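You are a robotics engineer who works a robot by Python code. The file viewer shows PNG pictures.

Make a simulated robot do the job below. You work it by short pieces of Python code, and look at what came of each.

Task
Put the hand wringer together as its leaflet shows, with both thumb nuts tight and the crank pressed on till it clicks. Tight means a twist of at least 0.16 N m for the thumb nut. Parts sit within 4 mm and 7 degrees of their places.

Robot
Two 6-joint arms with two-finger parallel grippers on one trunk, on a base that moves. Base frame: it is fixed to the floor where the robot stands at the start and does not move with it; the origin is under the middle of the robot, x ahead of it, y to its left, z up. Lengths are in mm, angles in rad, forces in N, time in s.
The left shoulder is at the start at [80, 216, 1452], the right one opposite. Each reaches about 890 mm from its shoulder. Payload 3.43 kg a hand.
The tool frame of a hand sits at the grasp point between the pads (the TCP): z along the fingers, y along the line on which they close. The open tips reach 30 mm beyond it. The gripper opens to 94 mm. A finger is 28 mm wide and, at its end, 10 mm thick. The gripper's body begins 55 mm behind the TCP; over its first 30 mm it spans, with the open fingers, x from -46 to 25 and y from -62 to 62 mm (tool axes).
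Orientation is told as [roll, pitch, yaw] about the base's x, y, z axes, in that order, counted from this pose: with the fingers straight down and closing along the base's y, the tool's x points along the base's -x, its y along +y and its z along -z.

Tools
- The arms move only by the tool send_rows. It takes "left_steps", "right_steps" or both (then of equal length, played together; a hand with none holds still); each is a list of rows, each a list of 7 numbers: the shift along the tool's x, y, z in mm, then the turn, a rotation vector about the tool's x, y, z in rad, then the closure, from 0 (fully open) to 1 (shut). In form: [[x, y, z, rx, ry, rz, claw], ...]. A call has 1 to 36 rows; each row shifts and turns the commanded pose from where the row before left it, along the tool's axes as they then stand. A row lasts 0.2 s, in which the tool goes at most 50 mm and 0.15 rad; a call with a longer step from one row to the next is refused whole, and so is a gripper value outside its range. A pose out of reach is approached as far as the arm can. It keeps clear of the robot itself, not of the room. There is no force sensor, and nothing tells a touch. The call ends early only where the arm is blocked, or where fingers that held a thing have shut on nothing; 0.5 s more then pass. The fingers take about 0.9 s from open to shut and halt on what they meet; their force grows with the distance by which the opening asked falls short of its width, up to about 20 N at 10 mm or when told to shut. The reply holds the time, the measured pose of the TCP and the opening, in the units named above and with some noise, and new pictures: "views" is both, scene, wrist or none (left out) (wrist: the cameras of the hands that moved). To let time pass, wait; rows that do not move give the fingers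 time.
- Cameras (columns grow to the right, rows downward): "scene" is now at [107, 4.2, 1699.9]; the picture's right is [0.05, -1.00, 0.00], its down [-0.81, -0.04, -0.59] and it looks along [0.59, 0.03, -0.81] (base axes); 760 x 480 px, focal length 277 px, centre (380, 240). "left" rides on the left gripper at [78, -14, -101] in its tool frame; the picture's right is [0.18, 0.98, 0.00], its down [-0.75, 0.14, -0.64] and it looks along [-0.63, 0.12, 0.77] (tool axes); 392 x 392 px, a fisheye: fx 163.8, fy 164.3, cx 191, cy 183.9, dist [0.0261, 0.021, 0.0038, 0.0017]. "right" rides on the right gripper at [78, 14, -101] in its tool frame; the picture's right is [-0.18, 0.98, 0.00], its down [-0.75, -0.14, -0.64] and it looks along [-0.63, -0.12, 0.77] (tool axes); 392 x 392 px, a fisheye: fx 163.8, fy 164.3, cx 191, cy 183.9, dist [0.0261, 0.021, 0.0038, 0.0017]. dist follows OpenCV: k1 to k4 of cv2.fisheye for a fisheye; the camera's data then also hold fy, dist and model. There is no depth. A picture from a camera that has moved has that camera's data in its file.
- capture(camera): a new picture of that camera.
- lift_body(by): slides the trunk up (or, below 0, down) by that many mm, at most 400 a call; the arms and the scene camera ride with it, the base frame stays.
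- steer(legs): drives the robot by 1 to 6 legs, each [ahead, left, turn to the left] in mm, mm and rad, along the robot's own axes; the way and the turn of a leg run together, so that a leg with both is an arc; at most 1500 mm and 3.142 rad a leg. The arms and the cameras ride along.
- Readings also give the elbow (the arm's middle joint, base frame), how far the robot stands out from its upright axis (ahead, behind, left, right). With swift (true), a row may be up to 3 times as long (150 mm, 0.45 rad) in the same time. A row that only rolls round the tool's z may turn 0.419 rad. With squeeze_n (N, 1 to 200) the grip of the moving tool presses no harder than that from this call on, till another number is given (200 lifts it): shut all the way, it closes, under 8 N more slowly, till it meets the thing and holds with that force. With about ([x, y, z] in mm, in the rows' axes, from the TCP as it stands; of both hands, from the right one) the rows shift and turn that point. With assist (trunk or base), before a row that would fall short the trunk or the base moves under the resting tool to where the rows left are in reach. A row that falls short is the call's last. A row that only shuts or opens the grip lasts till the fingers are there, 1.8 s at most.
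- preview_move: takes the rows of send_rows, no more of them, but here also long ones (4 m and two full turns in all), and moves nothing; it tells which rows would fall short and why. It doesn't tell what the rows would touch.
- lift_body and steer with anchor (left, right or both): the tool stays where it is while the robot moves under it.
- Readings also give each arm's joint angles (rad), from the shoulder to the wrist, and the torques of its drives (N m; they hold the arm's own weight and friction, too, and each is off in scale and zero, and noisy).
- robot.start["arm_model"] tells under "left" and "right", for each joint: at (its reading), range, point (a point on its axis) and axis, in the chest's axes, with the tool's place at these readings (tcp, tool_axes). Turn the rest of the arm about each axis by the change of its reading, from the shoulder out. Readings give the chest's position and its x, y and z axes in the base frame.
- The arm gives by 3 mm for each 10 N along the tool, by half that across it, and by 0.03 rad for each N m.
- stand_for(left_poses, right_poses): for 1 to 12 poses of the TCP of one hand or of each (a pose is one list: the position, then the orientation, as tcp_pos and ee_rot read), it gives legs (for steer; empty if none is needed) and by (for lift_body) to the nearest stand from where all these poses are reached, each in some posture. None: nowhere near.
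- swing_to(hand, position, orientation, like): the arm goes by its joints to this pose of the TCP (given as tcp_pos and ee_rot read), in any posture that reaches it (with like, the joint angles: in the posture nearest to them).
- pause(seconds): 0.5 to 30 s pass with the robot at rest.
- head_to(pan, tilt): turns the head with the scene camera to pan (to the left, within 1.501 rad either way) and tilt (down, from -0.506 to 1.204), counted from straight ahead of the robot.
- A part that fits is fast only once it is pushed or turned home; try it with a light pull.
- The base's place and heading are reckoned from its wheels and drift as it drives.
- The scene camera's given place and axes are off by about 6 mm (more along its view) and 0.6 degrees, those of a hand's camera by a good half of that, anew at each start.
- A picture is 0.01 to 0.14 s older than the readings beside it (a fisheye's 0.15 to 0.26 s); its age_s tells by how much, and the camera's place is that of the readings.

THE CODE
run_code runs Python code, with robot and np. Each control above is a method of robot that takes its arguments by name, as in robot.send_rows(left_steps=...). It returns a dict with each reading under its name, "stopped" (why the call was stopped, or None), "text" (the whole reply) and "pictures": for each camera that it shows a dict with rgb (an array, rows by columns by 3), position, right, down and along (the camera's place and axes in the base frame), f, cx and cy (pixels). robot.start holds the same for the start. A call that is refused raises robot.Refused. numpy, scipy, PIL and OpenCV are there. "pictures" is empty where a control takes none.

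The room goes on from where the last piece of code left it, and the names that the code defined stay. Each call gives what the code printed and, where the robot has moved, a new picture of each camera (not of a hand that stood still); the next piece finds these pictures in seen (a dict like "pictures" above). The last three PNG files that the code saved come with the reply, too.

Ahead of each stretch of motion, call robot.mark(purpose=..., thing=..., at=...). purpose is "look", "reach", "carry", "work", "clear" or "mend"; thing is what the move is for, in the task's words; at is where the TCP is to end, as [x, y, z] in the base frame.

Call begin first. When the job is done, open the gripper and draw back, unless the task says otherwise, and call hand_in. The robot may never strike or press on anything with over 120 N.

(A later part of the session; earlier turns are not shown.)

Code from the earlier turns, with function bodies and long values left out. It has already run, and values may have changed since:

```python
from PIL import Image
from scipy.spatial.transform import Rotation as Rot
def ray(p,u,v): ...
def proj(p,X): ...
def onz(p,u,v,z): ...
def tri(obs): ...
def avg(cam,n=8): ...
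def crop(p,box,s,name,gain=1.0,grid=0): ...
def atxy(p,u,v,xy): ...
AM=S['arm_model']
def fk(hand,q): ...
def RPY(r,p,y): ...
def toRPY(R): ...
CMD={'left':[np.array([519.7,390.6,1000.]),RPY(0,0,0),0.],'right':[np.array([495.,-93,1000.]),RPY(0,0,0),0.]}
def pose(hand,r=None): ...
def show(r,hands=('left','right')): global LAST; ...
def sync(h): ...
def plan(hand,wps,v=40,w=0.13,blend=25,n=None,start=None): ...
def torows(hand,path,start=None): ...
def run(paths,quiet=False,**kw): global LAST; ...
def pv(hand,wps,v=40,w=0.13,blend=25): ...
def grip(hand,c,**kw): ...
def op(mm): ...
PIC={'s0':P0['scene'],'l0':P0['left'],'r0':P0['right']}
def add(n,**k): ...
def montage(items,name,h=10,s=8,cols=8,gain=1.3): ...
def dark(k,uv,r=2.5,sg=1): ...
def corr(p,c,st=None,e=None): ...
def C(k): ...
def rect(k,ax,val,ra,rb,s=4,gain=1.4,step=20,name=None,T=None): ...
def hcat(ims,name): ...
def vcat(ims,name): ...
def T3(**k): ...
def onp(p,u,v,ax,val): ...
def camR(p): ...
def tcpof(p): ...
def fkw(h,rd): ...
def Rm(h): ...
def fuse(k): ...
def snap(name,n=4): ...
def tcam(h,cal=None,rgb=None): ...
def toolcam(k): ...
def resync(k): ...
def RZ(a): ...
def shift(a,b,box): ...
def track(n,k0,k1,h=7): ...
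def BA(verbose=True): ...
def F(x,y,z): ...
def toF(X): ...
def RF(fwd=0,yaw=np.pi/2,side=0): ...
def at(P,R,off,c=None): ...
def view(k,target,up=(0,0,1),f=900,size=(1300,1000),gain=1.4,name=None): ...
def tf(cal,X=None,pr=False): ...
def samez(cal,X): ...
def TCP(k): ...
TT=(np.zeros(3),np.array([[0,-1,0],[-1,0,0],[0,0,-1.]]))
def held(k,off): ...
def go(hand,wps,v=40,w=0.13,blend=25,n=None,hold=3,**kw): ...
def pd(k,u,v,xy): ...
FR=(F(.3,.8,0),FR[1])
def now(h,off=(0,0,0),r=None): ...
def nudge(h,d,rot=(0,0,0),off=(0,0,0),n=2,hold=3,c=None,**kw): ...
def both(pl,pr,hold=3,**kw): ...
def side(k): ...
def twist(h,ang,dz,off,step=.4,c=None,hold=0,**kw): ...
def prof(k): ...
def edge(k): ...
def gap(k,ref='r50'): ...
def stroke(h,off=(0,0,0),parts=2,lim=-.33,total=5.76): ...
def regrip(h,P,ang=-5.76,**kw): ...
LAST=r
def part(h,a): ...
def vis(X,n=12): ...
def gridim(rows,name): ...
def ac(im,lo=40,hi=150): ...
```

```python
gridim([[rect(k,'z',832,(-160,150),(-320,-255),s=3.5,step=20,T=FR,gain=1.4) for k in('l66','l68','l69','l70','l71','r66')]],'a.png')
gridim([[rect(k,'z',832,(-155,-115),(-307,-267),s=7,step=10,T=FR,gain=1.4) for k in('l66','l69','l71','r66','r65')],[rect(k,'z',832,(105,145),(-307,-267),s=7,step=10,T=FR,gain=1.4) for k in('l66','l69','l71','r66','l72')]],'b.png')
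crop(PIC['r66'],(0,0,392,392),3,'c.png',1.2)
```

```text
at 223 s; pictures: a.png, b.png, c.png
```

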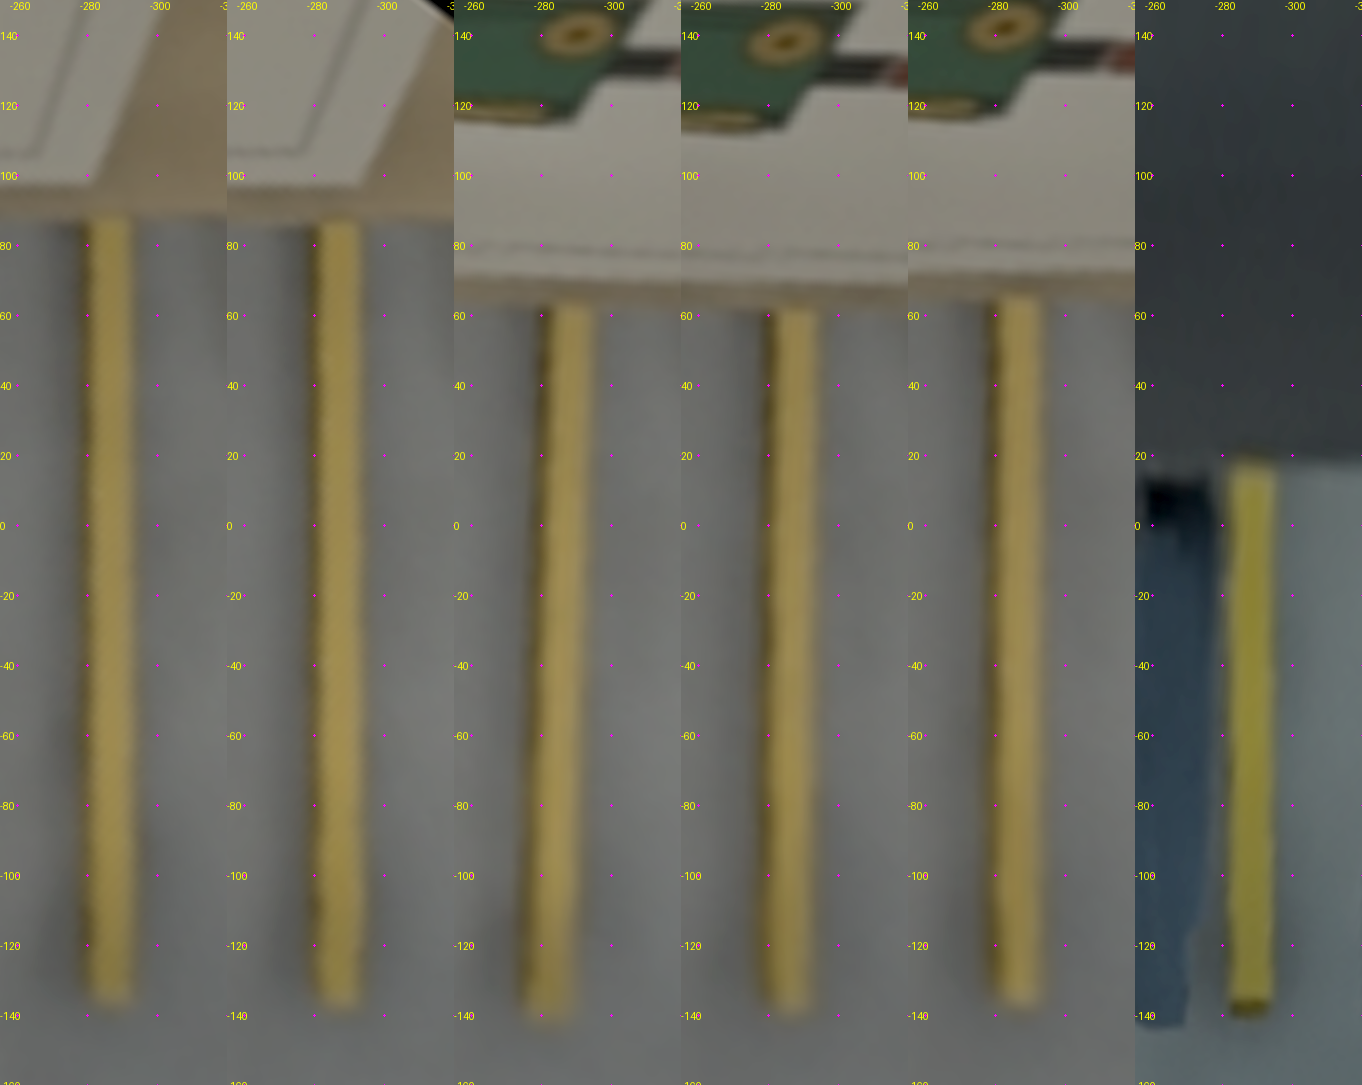

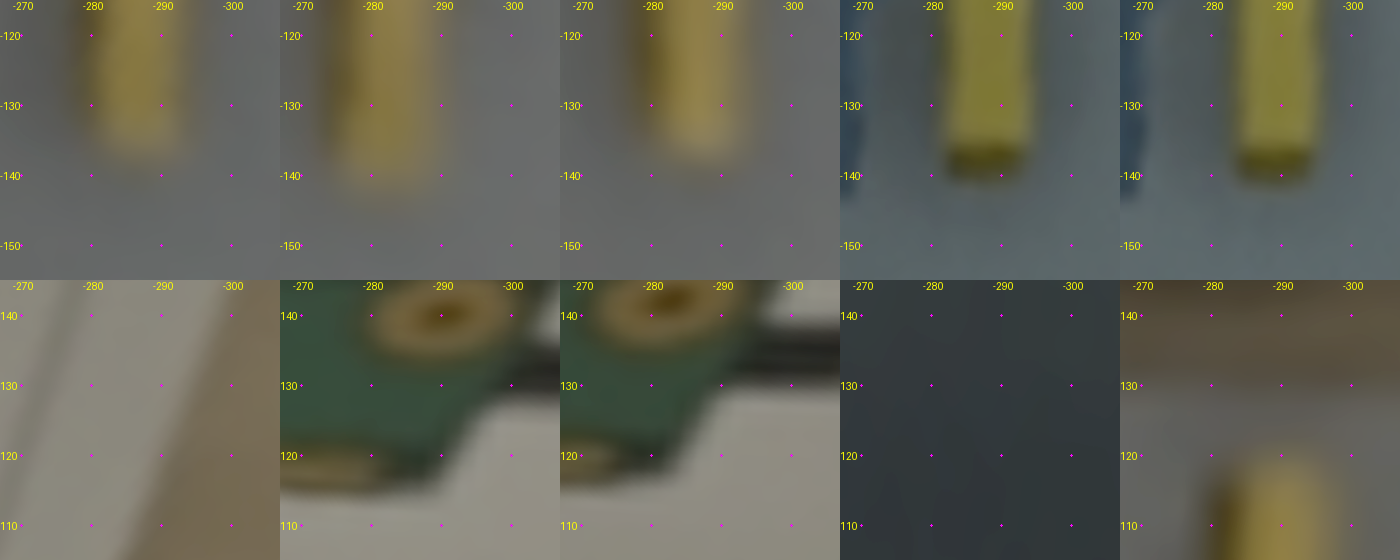

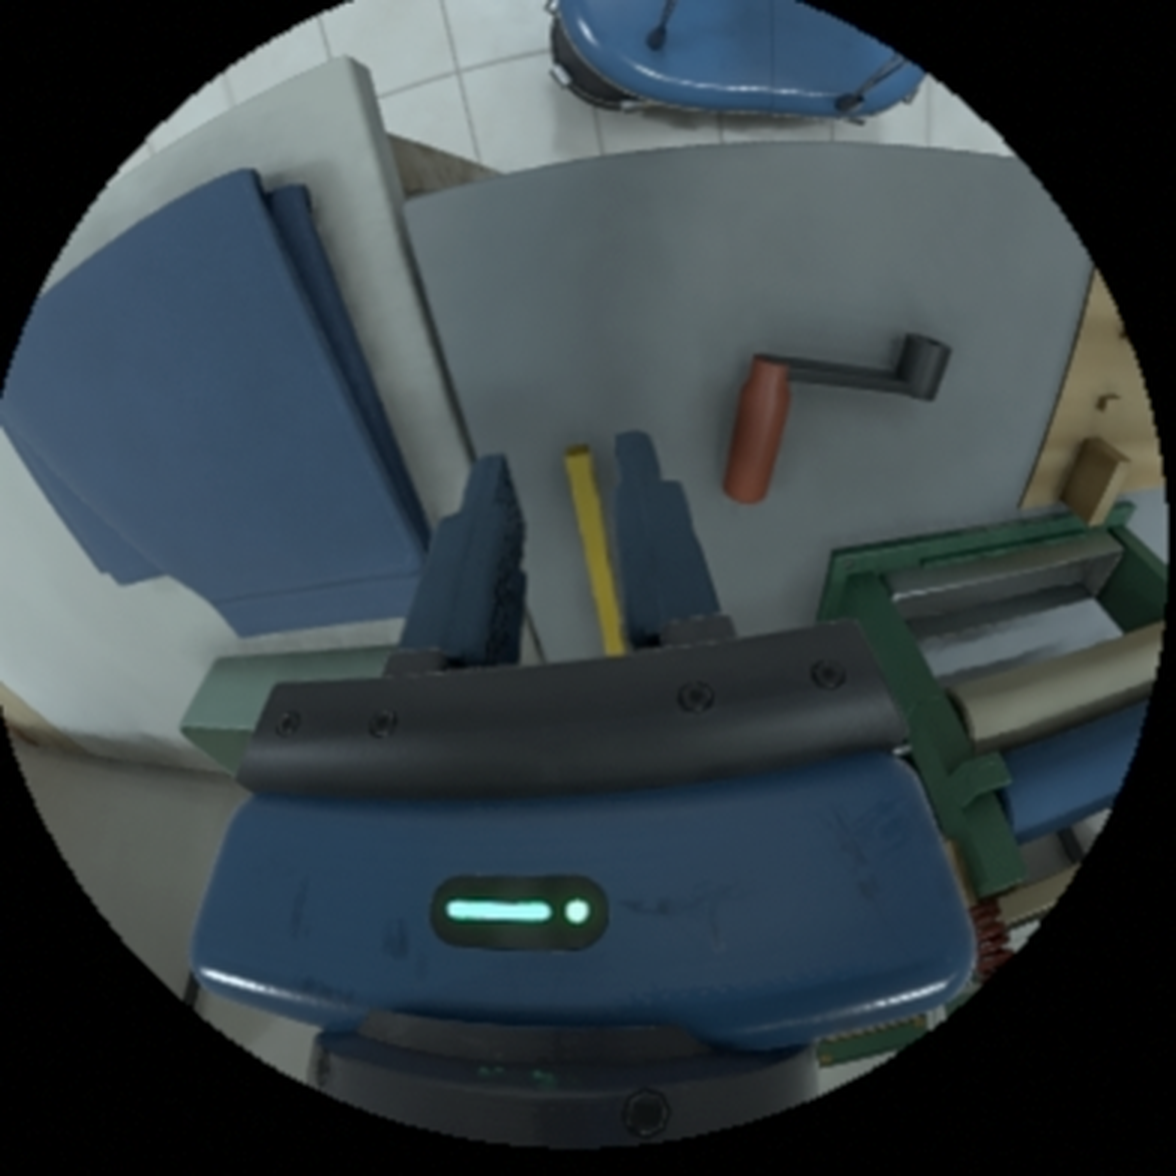

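```python
m=AM['right']
for k in m: print(k,m[k])
show(LAST)
ks=[o[1] for o in vis(F(122,-287,832),40)];print(ks)
ks=['r25','r24','r30','r32','r39','r41','r43']
gridim([[rect(k,'z',832,(-160,150),(-315,-260),s=3.5,step=20,T=FR,gain=1.4) for k in ks+['s65']]],'a.png')
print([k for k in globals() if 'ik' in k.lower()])
```

```text
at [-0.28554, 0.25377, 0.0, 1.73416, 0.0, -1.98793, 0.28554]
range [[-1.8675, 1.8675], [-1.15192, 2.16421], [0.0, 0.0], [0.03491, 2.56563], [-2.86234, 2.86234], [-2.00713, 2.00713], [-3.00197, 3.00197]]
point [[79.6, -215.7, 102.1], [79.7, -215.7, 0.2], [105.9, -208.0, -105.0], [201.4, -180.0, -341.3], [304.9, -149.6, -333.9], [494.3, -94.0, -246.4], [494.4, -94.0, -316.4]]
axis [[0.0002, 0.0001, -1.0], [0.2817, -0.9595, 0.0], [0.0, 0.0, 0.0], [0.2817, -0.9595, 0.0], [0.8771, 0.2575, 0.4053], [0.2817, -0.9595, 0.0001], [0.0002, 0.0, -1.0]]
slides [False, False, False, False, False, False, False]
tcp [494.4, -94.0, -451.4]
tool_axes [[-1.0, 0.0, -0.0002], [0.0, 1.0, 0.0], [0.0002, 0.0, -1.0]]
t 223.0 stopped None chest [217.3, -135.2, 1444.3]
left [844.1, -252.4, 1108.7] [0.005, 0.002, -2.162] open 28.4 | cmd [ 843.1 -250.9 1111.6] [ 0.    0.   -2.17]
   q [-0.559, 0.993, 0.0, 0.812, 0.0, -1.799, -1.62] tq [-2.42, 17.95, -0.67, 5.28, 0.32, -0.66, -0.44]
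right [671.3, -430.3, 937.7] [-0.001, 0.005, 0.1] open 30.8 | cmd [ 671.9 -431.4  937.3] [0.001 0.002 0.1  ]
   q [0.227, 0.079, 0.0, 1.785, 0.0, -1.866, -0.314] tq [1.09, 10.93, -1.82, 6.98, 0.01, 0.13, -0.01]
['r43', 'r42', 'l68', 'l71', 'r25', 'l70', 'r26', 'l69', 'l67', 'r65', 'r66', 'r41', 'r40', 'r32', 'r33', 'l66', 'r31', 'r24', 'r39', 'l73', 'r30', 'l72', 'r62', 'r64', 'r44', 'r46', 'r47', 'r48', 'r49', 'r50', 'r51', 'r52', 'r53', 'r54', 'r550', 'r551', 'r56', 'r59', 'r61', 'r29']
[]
at 223 s; pictures: a.png
```

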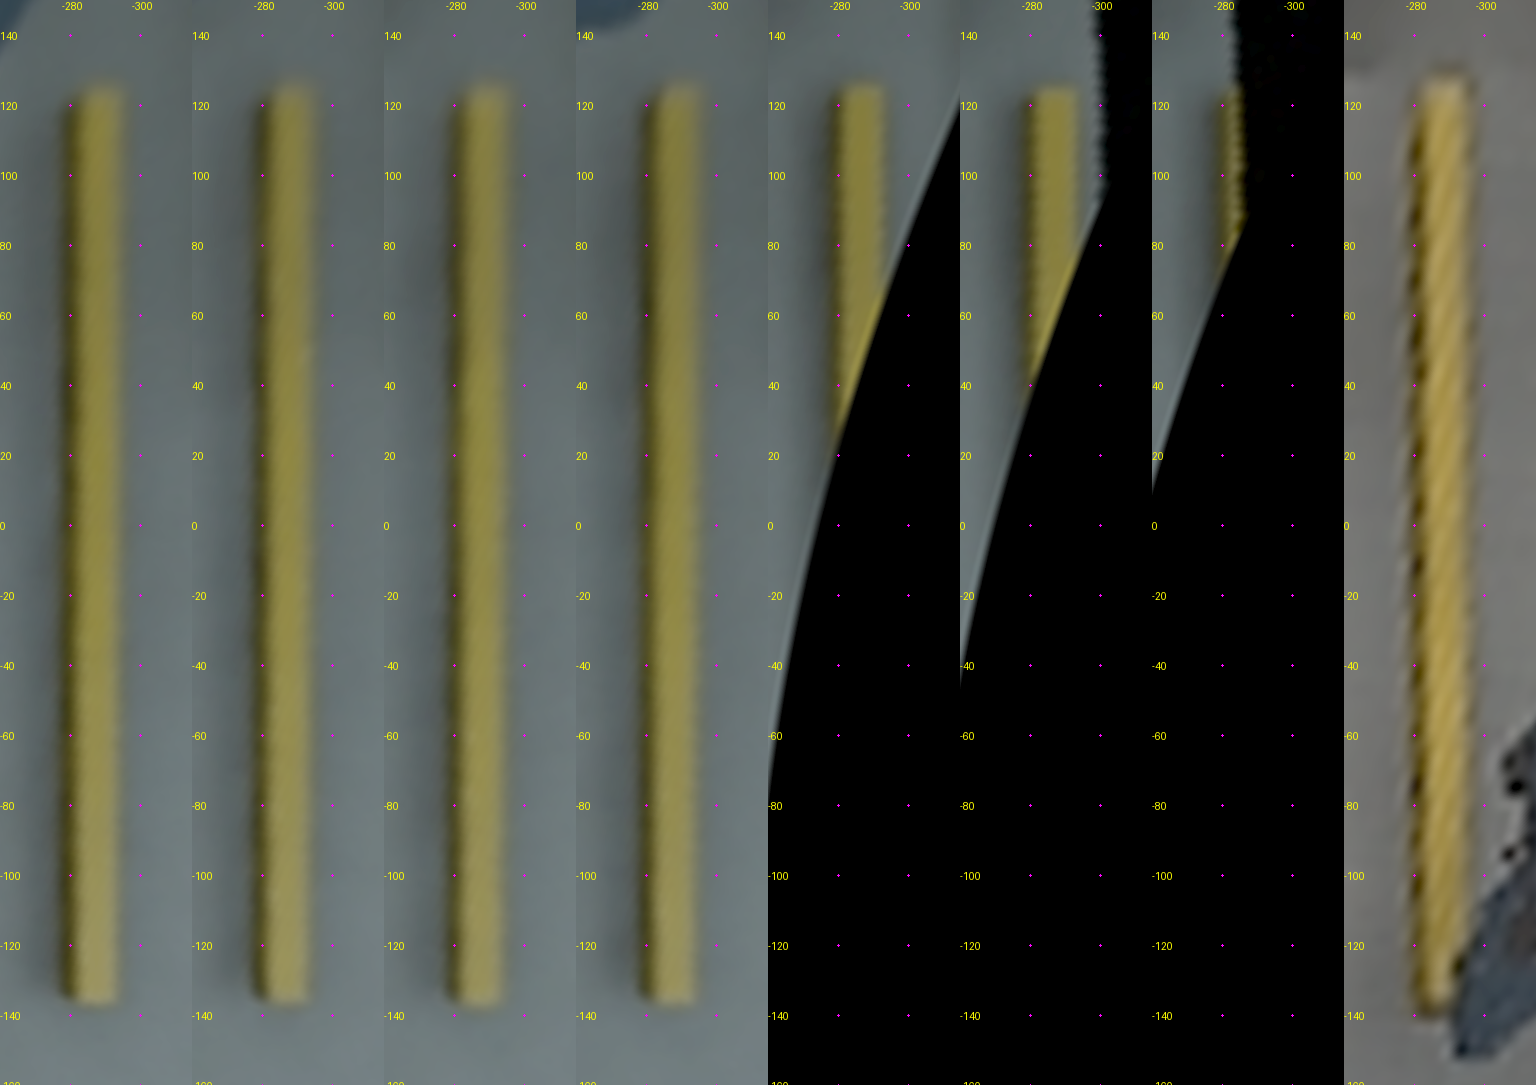

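```python
from scipy.optimize import least_squares
IDX=[0,1,3,4,5,6]
def ik(h,P,R,q0,dz=0):
    A=np.array(LAST['chest axes']).T;c=np.array(LAST['chest position'])+[0,0,dz]
    Pc=A.T@(np.array(P)-c);Rc=A.T@R
    def f(x):
        q=np.zeros(7);q[IDX]=x;t,Rr,_=fk(h,q)
        return np.r_[(t-Pc)/300,Rot.from_matrix(Rc.T@Rr).as_rotvec(),1e-3*(x-np.array(q0)[IDX])]
    s=least_squares(f,np.array(q0,float)[IDX]);q=np.zeros(7);q[IDX]=s.x;return q,np.linalg.norm(s.fun[:6])
def trace(h,path,q=None,dz=0,ev=2,pts=None):
    q=np.array(LAST[h+'_joint angles']) if q is None else q
    for i,(P,R,c) in enumerate(path):
        q,e=ik(h,P,R,q,dz)
        if i%ev==0 or i==len(path)-1: print(i,toF(P).round(0),q[IDX].round(2),'ERR' if e>1e-3 else '',*([toF(P+R@np.array(x)).round(0) for x in pts] if pts else []))
    return q
Rl=CMD['left'][1]
lean=lambda a,R:FR[1]@Rot.from_rotvec([0,-a,0]).as_matrix()@FR[1].T@R
wl=[(F(19.4,-123.3,1150),Rl),(F(-10,170,1145),lean(.25,Rl)),(F(-80,265,1050),lean(.3,Rl))]
pl=plan('left',wl,start=[CMD['left'][0],Rl,op(42)]);trace('left',pl)
GB=F(-26,-288.5,854);RB=RF(0,-.005)
OB=[-20.3,0,27]
st=[GB,RB,1]
wb=[(F(-30,-288.5,900),RB),(F(-150,-250,950),RF(.15,.35)),(F(-165,-110,995),RF(.75,1.25)),(F(-120,-25,1003),RF(1.45,np.pi/2)),at(F(-50,0,1003),RF(np.pi/2),OB)]
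pb=plan('right',wb,start=st)
qb=trace('right',pb,pts=[[110,0,27],[-150,0,27]],ev=1)
```

```text
0 [  19. -123. 1127.] [-0.56  1.01  0.84 -0.   -1.84 -1.63] 
2 [  15.  -76. 1149.] [-0.51  0.89  1.15 -0.03 -2.01 -1.69] 
4 [   7.    2. 1148.] [-0.41  0.72  1.48 -0.06 -2.1  -1.81] 
6 [  -1.   80. 1147.] [-0.29  0.59  1.71 -0.08 -2.14 -1.94] 
8 [  -9.  157. 1144.] [-0.15  0.49  1.89 -0.06 -2.14 -2.07] 
10 [ -40.  211. 1104.] [-0.04  0.31  2.01 -0.04 -2.06 -2.17] 
12 [ -73.  255. 1060.] [ 0.07  0.15  2.08 -0.   -1.93 -2.25] 
13 [ -80.  265. 1050.] [ 0.09  0.11  2.09  0.   -1.9  -2.28] 
0 [ -27. -288.  869.] [ 0.15  0.5   0.97  0.   -1.47 -0.23]  [-137. -288.  842.] [ 123. -289.  842.]
1 [ -36. -287.  896.] [ 0.15  0.44  1.14  0.   -1.58 -0.25]  [-145. -288.  868.] [ 115. -285.  870.]
2 [ -65. -277.  914.] [ 0.15  0.32  1.38  0.   -1.66 -0.33]  [-173. -288.  883.] [  86. -263.  894.]
3 [ -99. -266.  929.] [ 0.14  0.2   1.6   0.01 -1.72 -0.42]  [-204. -288.  893.] [  50. -237.  914.]
4 [-133. -255.  943.] [ 0.14  0.08  1.79  0.03 -1.75 -0.52]  [-233. -288.  903.] [  13. -211.  934.]
5 [-150. -242.  953.] [ 0.12  0.    1.91  0.02 -1.73 -0.59]  [-245. -285.  908.] [ -10. -183.  950.]
6 [-153. -225.  958.] [ 0.06 -0.05  1.97 -0.   -1.67 -0.65]  [-240. -280.  910.] [ -18. -153.  962.]
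7 [-154. -209.  963.] [ 0.01 -0.1   2.03 -0.03 -1.6  -0.7 ]  [-232. -273.  913.] [ -28. -124.  972.]
8 [-156. -192.  969.] [-0.05 -0.14  2.07 -0.05 -1.53 -0.75]  [-224. -266.  916.] [-39. -95. 981.]
9 [-158. -176.  974.] [-0.11 -0.18  2.11 -0.08 -1.46 -0.79]  [-215. -258.  921.] [-52. -67. 989.]
10 [-160. -159.  979.] [-0.17 -0.23  2.14 -0.11 -1.38 -0.84]  [-205. -249.  927.] [-66. -40. 995.]
11 [-161. -143.  984.] [-0.23 -0.26  2.16 -0.14 -1.3  -0.89]  [-194. -239.  934.] [ -80.  -15. 1001.]
12 [-163. -126.  990.] [-0.28 -0.3   2.18 -0.16 -1.22 -0.93]  [-183. -227.  942.] [ -96.   10. 1005.]
13 [-163. -110.  994.] [-0.34 -0.33  2.18 -0.21 -1.12 -0.96]  [-171. -215.  951.] [-109.   31. 1007.]
14 [-158.  -96.  996.] [-0.42 -0.34  2.15 -0.32 -1.   -0.9 ]  [-157. -202.  958.] [-109.   48. 1008.]
15 [-150.  -82.  998.] [-0.5  -0.35  2.1  -0.48 -0.88 -0.79]  [-143. -190.  965.] [-107.   64. 1007.]
16 [-143.  -68.  999.] [-0.56 -0.34  2.04 -0.67 -0.77 -0.66]  [-130. -177.  972.] [-104.   79. 1006.]
17 [-135.  -54. 1000.] [-0.62 -0.33  1.96 -0.89 -0.69 -0.49]  [-117. -164.  981.] [-101.   94. 1005.]
18 [-128.  -40. 1002.] [-0.66 -0.31  1.88 -1.15 -0.64 -0.3 ]  [-105. -150.  990.] [ -97.  109. 1003.]
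19 [-116.  -28. 1003.] [-0.68 -0.27  1.78 -1.43 -0.6  -0.08]  [ -90. -138.  998.] [ -89.  122. 1001.]
20 [ -92.  -22. 1003.] [-0.64 -0.2   1.67 -1.66 -0.56  0.13]  [ -65. -132. 1002.] [ -65.  128. 1002.]
21 [ -77.  -20. 1003.] [-0.62 -0.16  1.6  -1.78 -0.55  0.25]  [ -50. -130. 1003.] [ -50.  130. 1003.]
at 223 s; pictures: none, as the robot has not moved
```

```python
wl=[(F(19.4,-123.3,1148),Rl),(F(8,20,1142),lean(.25,Rl)),(F(-10,175,1138),lean(.42,Rl)),(F(-75,265,1050),lean(.42,Rl))]
st=[CMD['left'][0],Rl,op(42)]
pl=plan('left',wl,start=st);trace('left',pl)
t=robot.preview_move(left_steps=torows('left',pl,start=st))['text'];print(t)
if t.startswith('every'):
    robot.mark(purpose='clear',thing='thumb nut',at=[float(x) for x in wl[-1][0]])
    grip('left',op(42),quiet=True)
    run({'left':pl})
    robot.mark(purpose='reach',thing='yellow guard bar',at=[float(x) for x in F(-26,-288.5,853)])
    go('right',[(F(-50,-288.5,890),RB,op(30)),(F(-26,-288.5,868),RB,op(30))])
    snap('r74');snap('l74');snap('s74');held('r74',[0,0,30])
    hcat([rect('r74','z',832,(-160,20),(-330,-245),s=5,step=10,T=FR),crop(PIC['l74'],(0,0,392,392),2.3,None,1.3)],'a.png')
    crop(PIC['s74'],(300,90,520,340),4.5,'b.png',1.2)
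```

```text
0 [  19. -123. 1127.] [-0.56  1.01  0.84 -0.   -1.84 -1.63] 
2 [  16.  -75. 1146.] [-0.51  0.86  1.2  -0.05 -1.98 -1.69] 
4 [   9.    2. 1143.] [-0.43  0.66  1.55 -0.12 -2.02 -1.82] 
6 [   1.   78. 1140.] [-0.32  0.52  1.8  -0.13 -2.02 -1.94] 
8 [  -8.  155. 1138.] [-0.17  0.4   1.98 -0.11 -1.99 -2.08] 
10 [ -36.  211. 1103.] [-0.05  0.24  2.08 -0.06 -1.9  -2.17] 
12 [ -68.  255. 1060.] [ 0.07  0.08  2.13 -0.01 -1.79 -2.25] 
13 [ -75.  265. 1050.] [ 0.1   0.05  2.13  0.01 -1.77 -2.28] 
every row is in reach
t 227.1 stopped None chest [218.0, -135.1, 1443.8]
left [712.4, 126.6, 1047.6] [0.338, 0.258, -2.129] open 42.3 | cmd [ 711.6  126.4 1050. ] [ 0.33   0.265 -2.126]
   q [0.103, 0.049, 0.0, 2.126, 0.019, -1.754, -2.283] tq [-1.51, 7.59, -0.97, 5.49, -0.01, 0.47, -0.11]
t 228.9 stopped None chest [217.9, -135.1, 1443.8]
right [813.6, -420.3, 868.8] [0.001, -0.003, 0.091] open 30.8 | cmd [ 814.  -419.7  868. ] [0.    0.    0.092]
   q [0.148, 0.499, 0.0, 0.967, 0.0, -1.464, -0.225] tq [1.26, 17.37, -1.76, 6.97, 0.02, 0.09, -0.06]
r74 tcp [ 814.  -419.7  868.9] [ 0.0002 -0.0028  0.0909] d [0.3 0.2 0.3] [-0.4 -0.6 -0.1] [ 0.3  0.8 -0.4]
l74 tcp [ 711.9  126.6 1047.2] [ 0.3356  0.2587 -2.1302] d [-1.3  0.2 -0.7] [ 0.6 -0.3  0.6] [1.4 0.1 0.2]
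held [ -25.9 -288.5  838.9] rpy [ 0.0002 -0.0028 -0.0061]
at 229 s; pictures: scene, right, left, a.png, b.png
```

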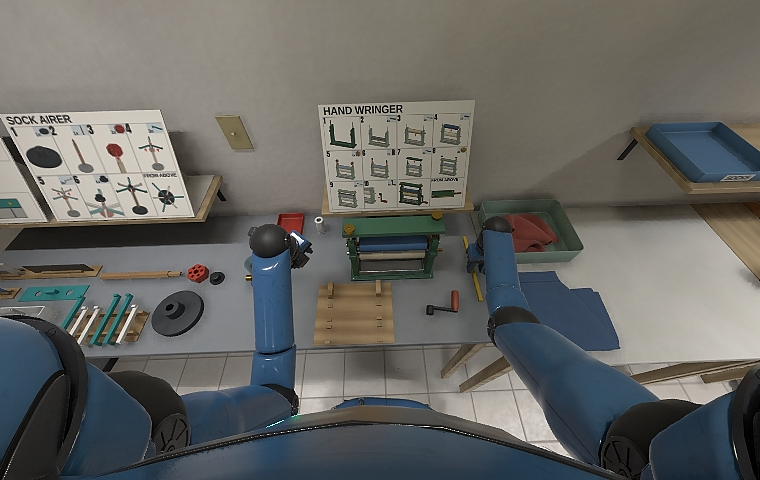

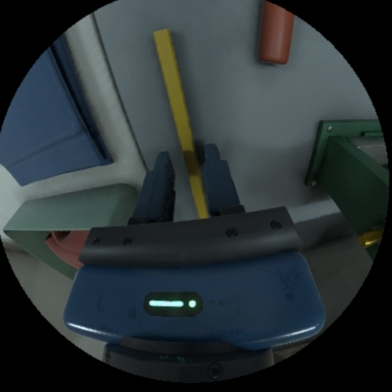

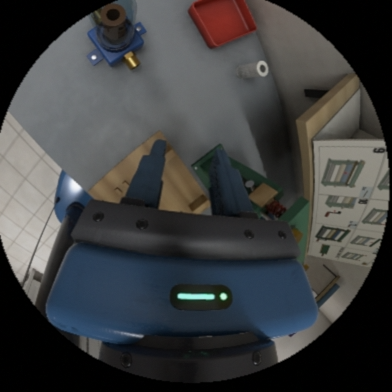

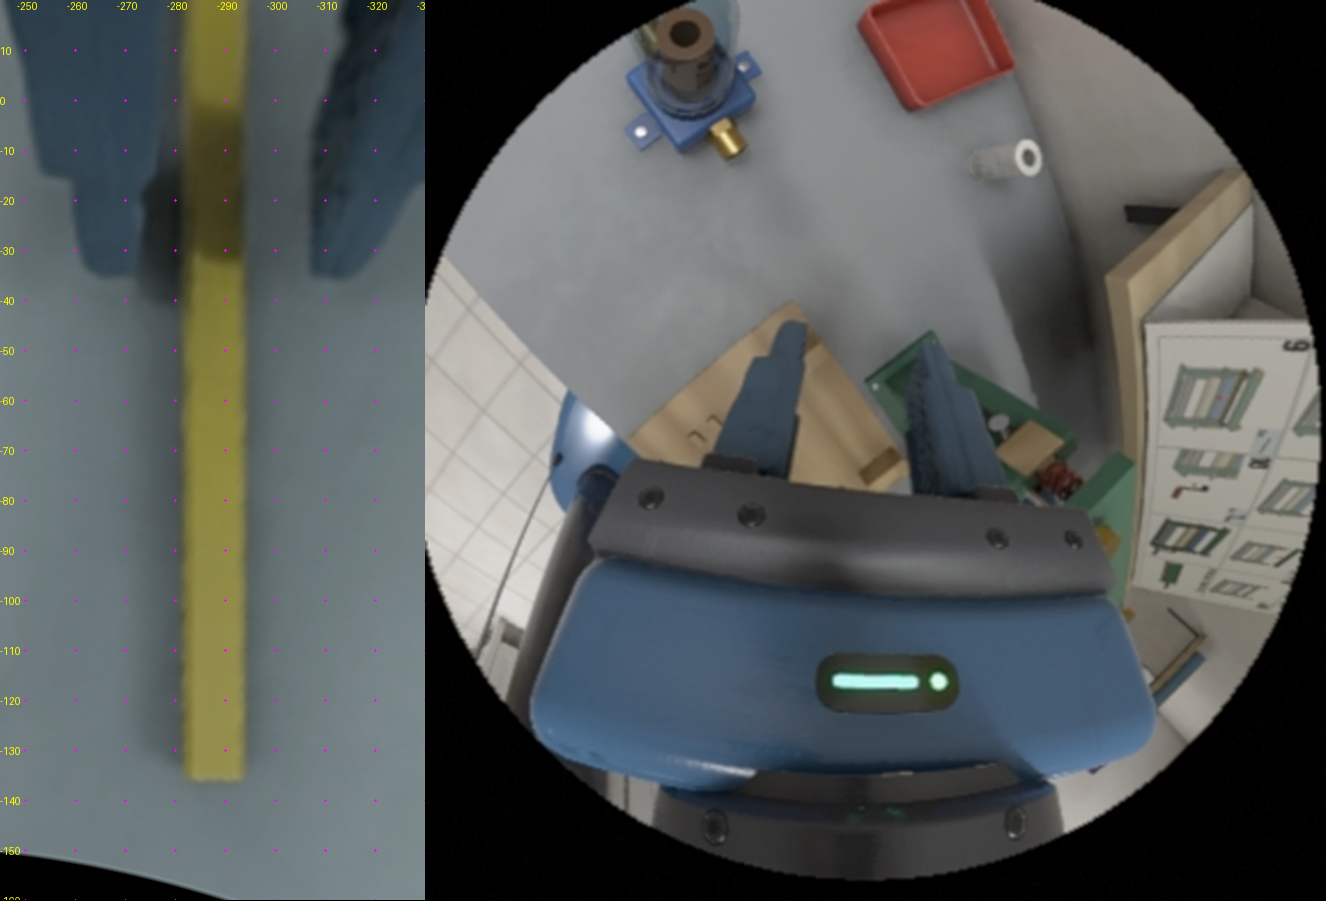

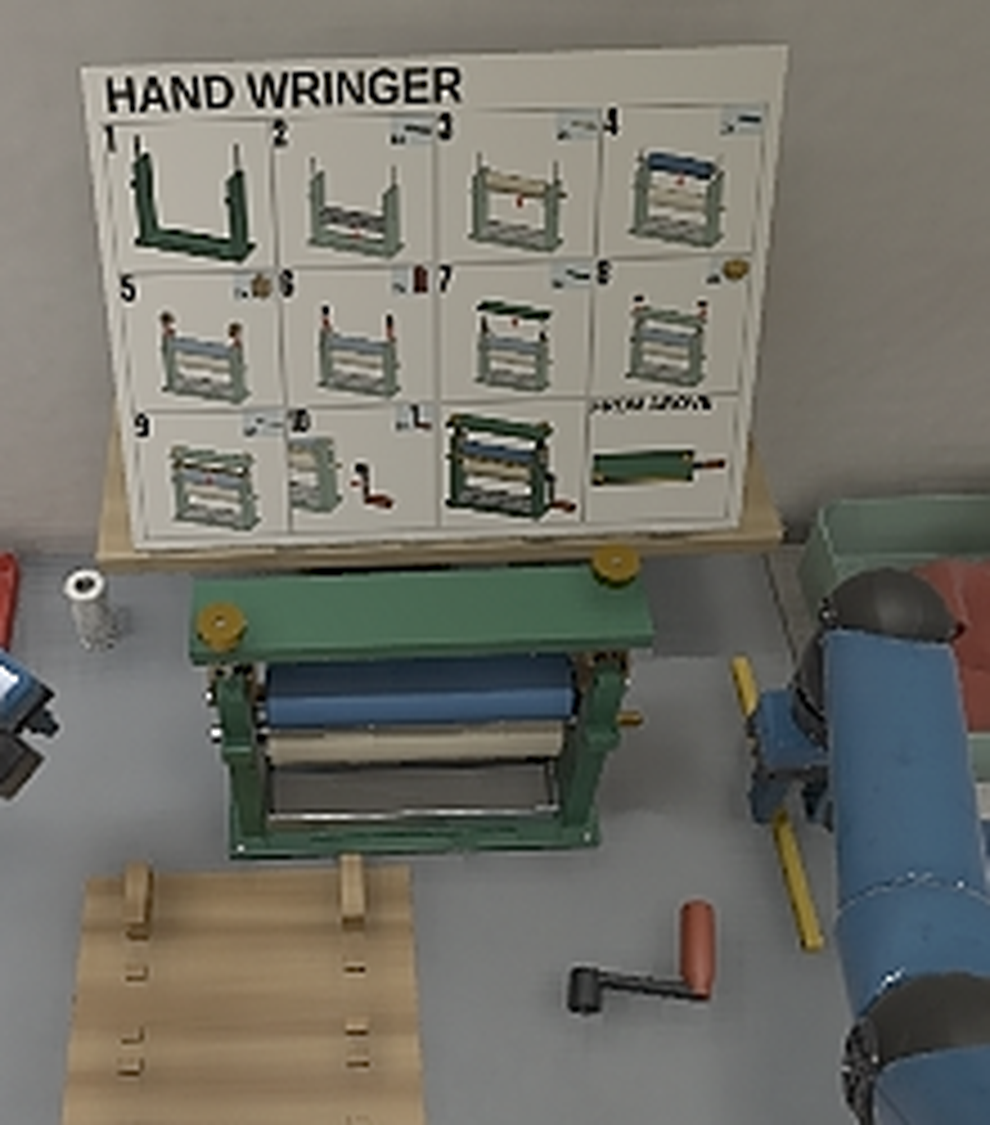

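```python
resync('r74')
RB=RF(0,-.002)
go('right',[(F(-26,-288.3,853.4),RB)],n=3,hold=1)
print(now('right',[0,0,30]))
grip('right',1)
snap('r75');held('r75',[0,0,30])
print(TT)
hcat([rect('r75','z',832.3,(-160,20),(-330,-245),s=5,step=10,T=FR),crop(PIC['r75'],(120,0,260,230),4,None,1.3)],'a.png')
```

```text
t 230.0 stopped None chest [218.1, -135.0, 1443.8]
right [813.6, -418.3, 853.5] [0.0, -0.002, 0.098] open 30.8 | cmd [ 813.9 -419.5  853.4] [0.    0.    0.095]
   q [0.147, 0.517, 0.0, 0.885, 0.0, -1.401, -0.232] tq [1.15, 17.51, -1.84, 7.11, 0.0, 0.08, -0.01]
[ -25.8 -287.1  823.1]
t 231.0 stopped None chest [218.1, -135.1, 1443.8]
right [813.7, -418.3, 853.8] [0.0, -0.002, 0.098] open 11.2 | cmd [ 813.9 -419.5  853.4] [0.    0.    0.095]
   q [0.147, 0.517, 0.0, 0.887, 0.0, -1.401, -0.232] tq [1.01, 17.75, -1.94, 6.84, 0.0, 0.05, -0.05]
r75 tcp [ 813.9 -418.2  853.6] [-0.0001 -0.0023  0.0996] d [-0.5  0.2  0.1] [-0.2 -0.1  0.2] [ 1.3 -0.2 -0.6]
held [ -25.9 -287.   823.6] rpy [-0.0001 -0.0023  0.0026]
(array([0., 0., 0.]), array([[ 0., -1.,  0.],
       [-1.,  0.,  0.],
       [ 0.,  0., -1.]]))
at 231 s; pictures: scene, right, a.png
```

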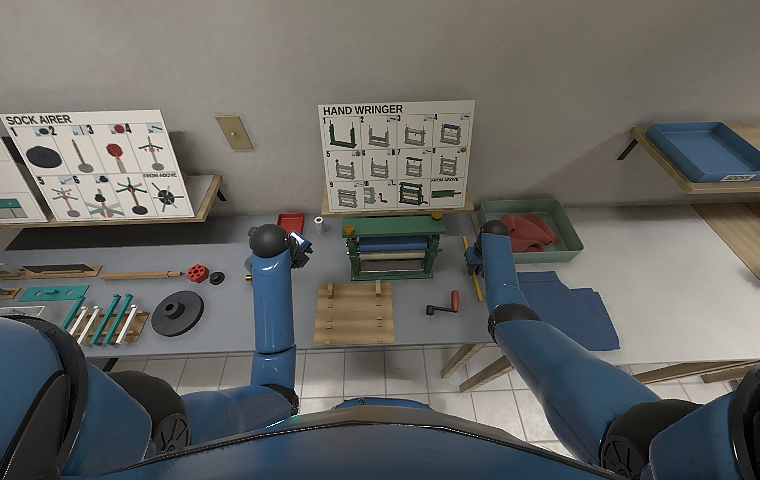

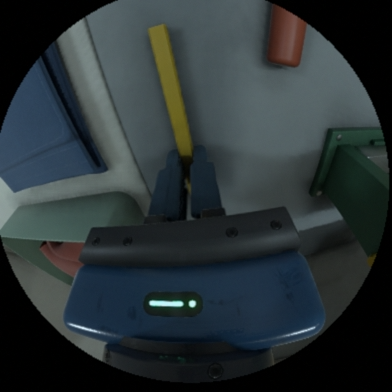

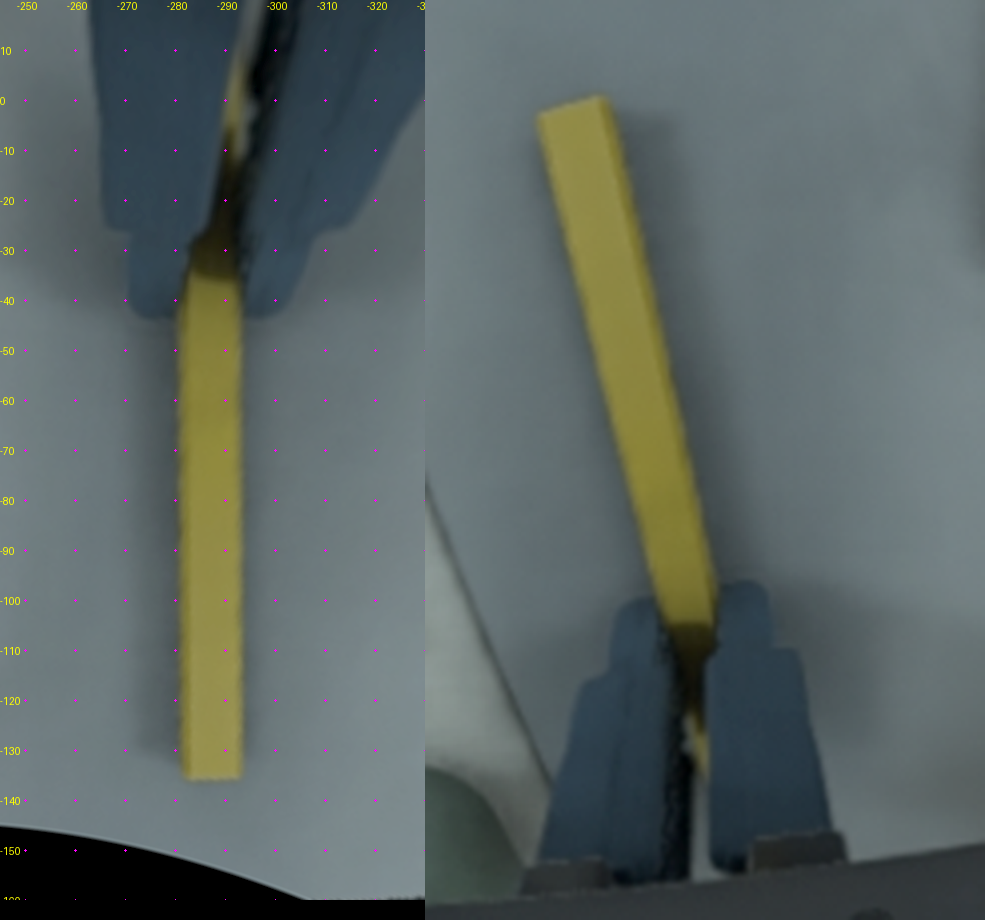

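```python
resync('r75')
OB=[-20.1,0,26.3]
wb=[(F(-32,-288,895),RB),(F(-175,-275,950),RF(.1,.35)),(F(-190,-140,990),RF(.7,1.25)),(F(-135,-30,1002),RF(1.4,np.pi/2)),at(F(-50,0,1002),RF(np.pi/2),OB)]
pb=plan('right',wb,blend=45)
qb=trace('right',pb,pts=[[110,0,27],[-150,0,27]],ev=1)
print(robot.preview_move(right_steps=torows('right',pb))['text'])
```

```text
0 [ -28. -287.  869.] [ 0.15  0.49  0.99  0.   -1.47 -0.23]  [-138. -287.  842.] [ 122. -287.  842.]
1 [ -44. -287.  890.] [ 0.15  0.41  1.17  0.   -1.58 -0.27]  [-154. -290.  862.] [ 106. -282.  864.]
2 [ -72. -284.  910.] [ 0.17  0.31  1.39  0.   -1.67 -0.34]  [-180. -295.  880.] [  78. -270.  887.]
3 [-107. -281.  924.] [ 0.18  0.2   1.59  0.01 -1.74 -0.44]  [-214. -301.  891.] [  42. -254.  905.]
4 [-142. -278.  937.] [ 0.2   0.1   1.76  0.02 -1.78 -0.55]  [-245. -307.  902.] [   4. -238.  922.]
5 [-166. -270.  948.] [ 0.2   0.01  1.89  0.02 -1.79 -0.64]  [-265. -310.  910.] [ -23. -217.  937.]
6 [-177. -258.  955.] [ 0.17 -0.05  1.98  0.01 -1.75 -0.71]  [-269. -308.  913.] [ -39. -192.  950.]
7 [-179. -242.  960.] [ 0.12 -0.11  2.04 -0.   -1.69 -0.77]  [-263. -302.  914.] [ -48. -163.  960.]
8 [-180. -226.  964.] [ 0.07 -0.16  2.09 -0.02 -1.62 -0.82]  [-255. -296.  916.] [ -59. -135.  969.]
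9 [-182. -211.  969.] [ 0.02 -0.21  2.14 -0.03 -1.54 -0.87]  [-247. -290.  920.] [ -70. -107.  978.]
10 [-184. -195.  974.] [-0.04 -0.25  2.17 -0.05 -1.46 -0.92]  [-237. -282.  924.] [-83. -81. 985.]
11 [-186. -179.  978.] [-0.09 -0.3   2.2  -0.06 -1.37 -0.97]  [-227. -273.  929.] [-98. -55. 990.]
12 [-187. -163.  983.] [-0.14 -0.34  2.22 -0.08 -1.29 -1.03]  [-216. -262.  936.] [-113.  -31.  995.]
13 [-188. -147.  987.] [-0.2  -0.38  2.23 -0.1  -1.19 -1.06]  [-204. -250.  943.] [-126.   -9.  998.]
14 [-184. -131.  991.] [-0.28 -0.4   2.22 -0.17 -1.08 -1.04]  [-190. -236.  950.] [-132.   12. 1000.]
15 [-177. -113.  993.] [-0.38 -0.42  2.19 -0.31 -0.95 -0.95]  [-175. -220.  957.] [-130.   32. 1001.]
16 [-168.  -95.  995.] [-0.48 -0.41  2.13 -0.48 -0.84 -0.82]  [-159. -204.  964.] [-126.   51. 1001.]
17 [-159.  -77.  997.] [-0.56 -0.4   2.07 -0.69 -0.75 -0.66]  [-144. -187.  973.] [-122.   70. 1001.]
18 [-150.  -59.  999.] [-0.63 -0.38  1.99 -0.92 -0.69 -0.48]  [-130. -170.  981.] [-117.   89. 1000.]
19 [-138.  -42. 1001.] [-0.67 -0.34  1.9  -1.17 -0.64 -0.29]  [-115. -153.  990.] [-109.  107.  999.]
20 [-117.  -30. 1002.] [-0.67 -0.27  1.78 -1.42 -0.59 -0.08]  [ -90. -140.  997.] [-89. 120. 999.]
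21 [ -91.  -23. 1002.] [-0.64 -0.2   1.67 -1.66 -0.56  0.13]  [ -64. -133. 1001.] [ -64.  127. 1001.]
22 [ -76.  -20. 1002.] [-0.62 -0.16  1.6  -1.79 -0.55  0.25]  [ -49. -130. 1002.] [ -49.  130. 1002.]
every row is in reach
at 231 s; pictures: scene
```

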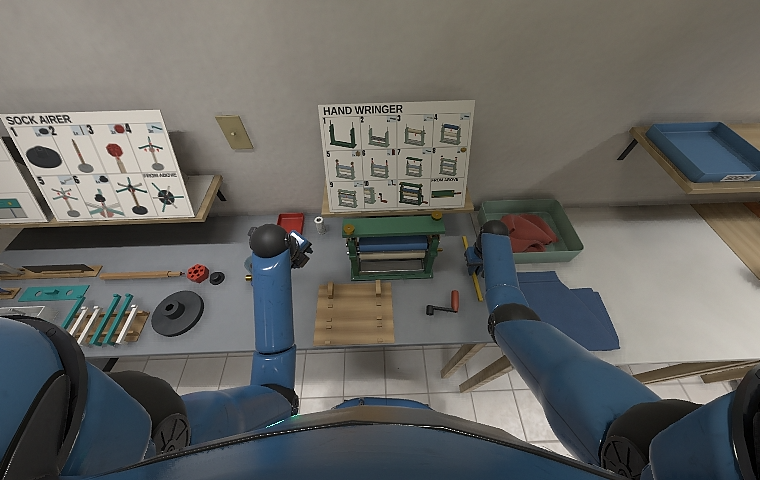

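```python
wb=[(F(-32,-288,895),RB),(F(-200,-280,950),RF(.1,.35)),(F(-205,-145,990),RF(.7,1.25)),(F(-135,-30,1002),RF(1.4,np.pi/2)),at(F(-48,0,1001),RF(np.pi/2),OB)]
pb=plan('right',wb,blend=45)
print([toF(P+R@[-150,0,27]).round(0).tolist() for P,R,c in pb[4:14]])
t=robot.preview_move(right_steps=torows('right',pb))['text'];print(t)
if t.startswith('every'):
    robot.mark(purpose='carry',thing='yellow guard bar',at=[float(x) for x in at(F(-36.6,0,981),RF(np.pi/2),OB)[0]])
    run({'right':pb+pb[-1:]*3})
    snap('r76');snap('s76');held('r76',OB);held('r76',[109.9,0,26.3]);held('r76',[-150.1,0,26.3])
    hcat([crop(PIC[k],(110,0,260,230),4.5,None,1.3) for k in('r75','r76')],'a.png')
    crop(PIC['s76'],(330,200,470,300),9,'b.png',1.2)
```

```text
[[-3.0, -246.0, 917.0], [-37.0, -230.0, 932.0], [-58.0, -208.0, 945.0], [-68.0, -179.0, 956.0], [-77.0, -150.0, 966.0], [-87.0, -121.0, 975.0], [-99.0, -93.0, 983.0], [-112.0, -67.0, 989.0], [-126.0, -42.0, 994.0], [-140.0, -18.0, 998.0]]
every row is in reach
t 237.1 stopped None chest [218.1, -134.9, 1443.8]
right [739.6, -159.7, 1000.3] [-1.563, -0.002, 1.663] open 11.1 | cmd [ 739.9 -157.3 1001. ] [-1.571  0.     1.668]
   q [-0.616, -0.15, 0.0, 1.588, -1.777, -0.55, 0.248] tq [1.27, 7.31, -1.87, 7.9, -0.76, -0.13, -0.02]
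r76 tcp [ 740.1 -158.9 1000.1] [-1.5637 -0.0022  1.6635] d [ 0.1  0.4 -0.1] [-0.5 -0.8  0.2] [ 0.9  0.7 -0.1]
held [ -47.8   -1.8 1000. ] rpy [-1.5637 -0.0022  1.5665]
held [ -48.4 -131.8  999.7] rpy [-1.5637 -0.0022  1.5665]
held [ -47.3  128.2 1000.3] rpy [-1.5637 -0.0022  1.5665]
at 237 s; pictures: scene, right, a.png, b.png
```

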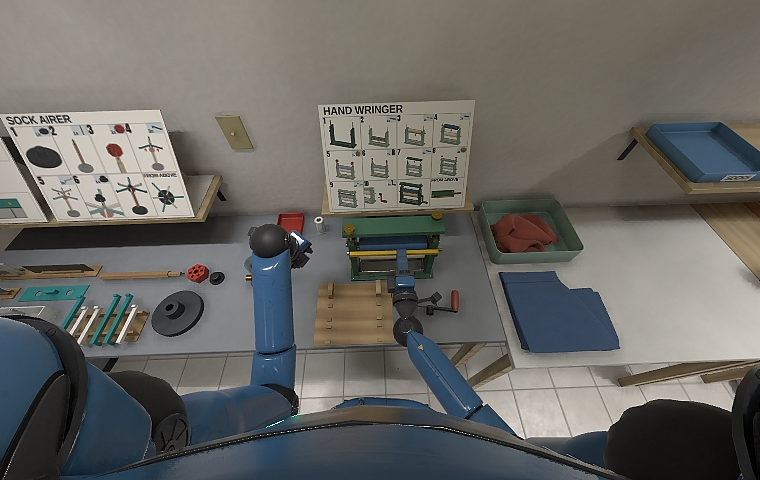

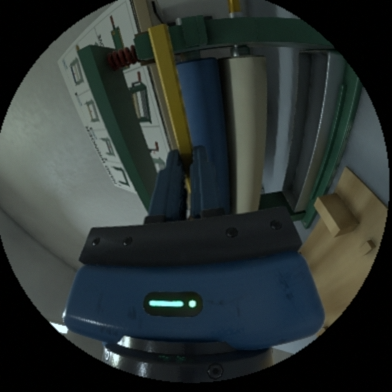

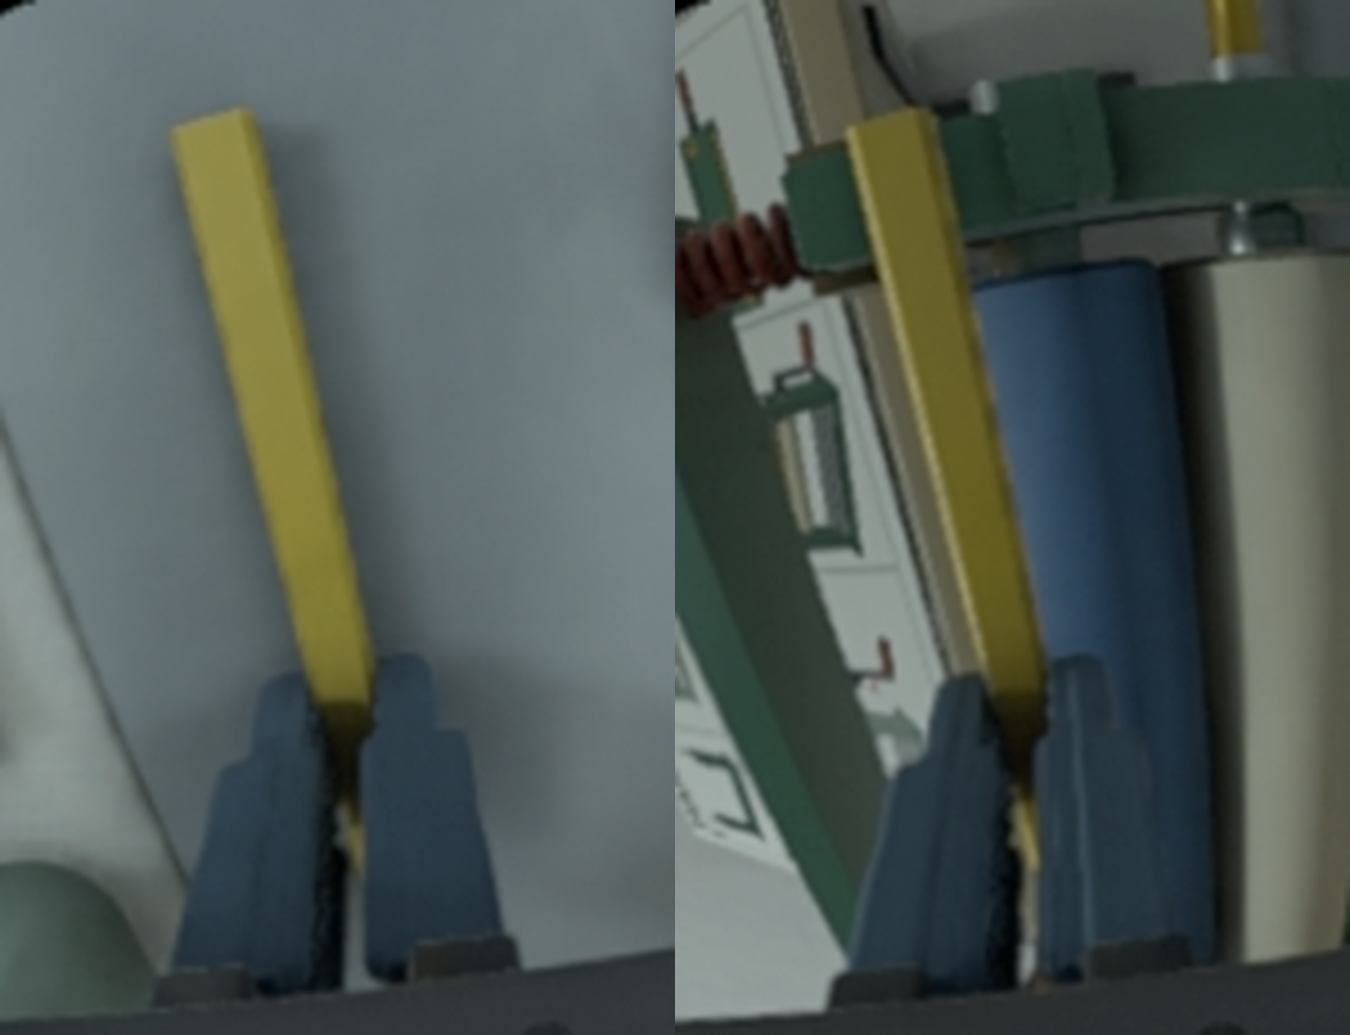

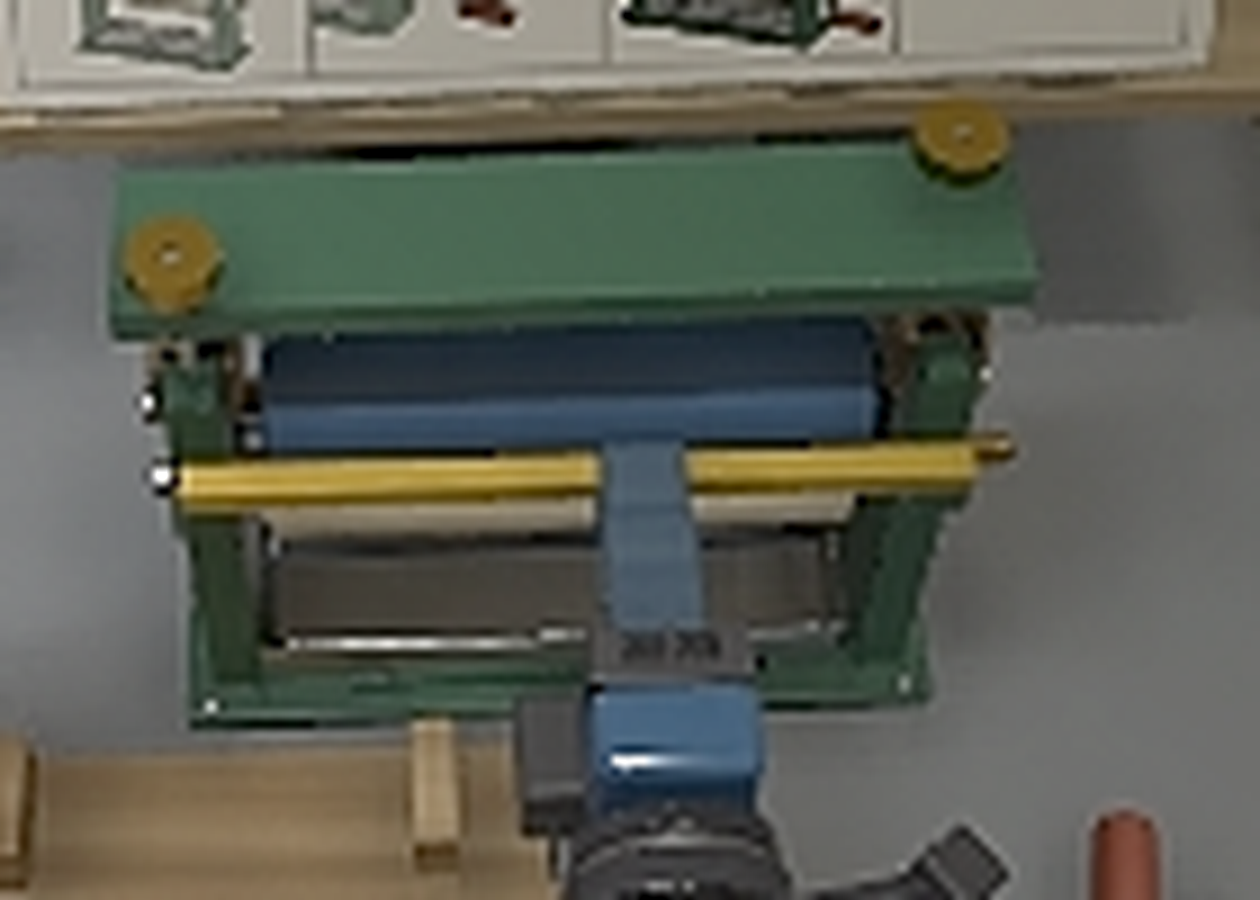

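```python
print(toF(C('r76')['position']))
hcat([ac(rect('r76','x',x,(925,1035),(-150,-100),s=9,step=10,T=FR,gain=1.8),30,170) for x in(-53.4,-46.3,-30)],'a.png')
vcat([ac(rect('s74','z',987,(-70,-10),(-160,160),s=5,step=10,T=FR,gain=1.6),30,200),ac(rect('s76','z',1005,(-70,-10),(-160,160),s=5,step=10,T=FR,gain=1.6),30,240),ac(rect('s76','z',1075.5,(-50,40),(-160,160),s=5,step=10,T=FR,gain=1.6),30,200)],'b.png')
```

```text
[-173.45554942  -99.59590129  984.79330977]
at 237 s; pictures: a.png, b.png
```

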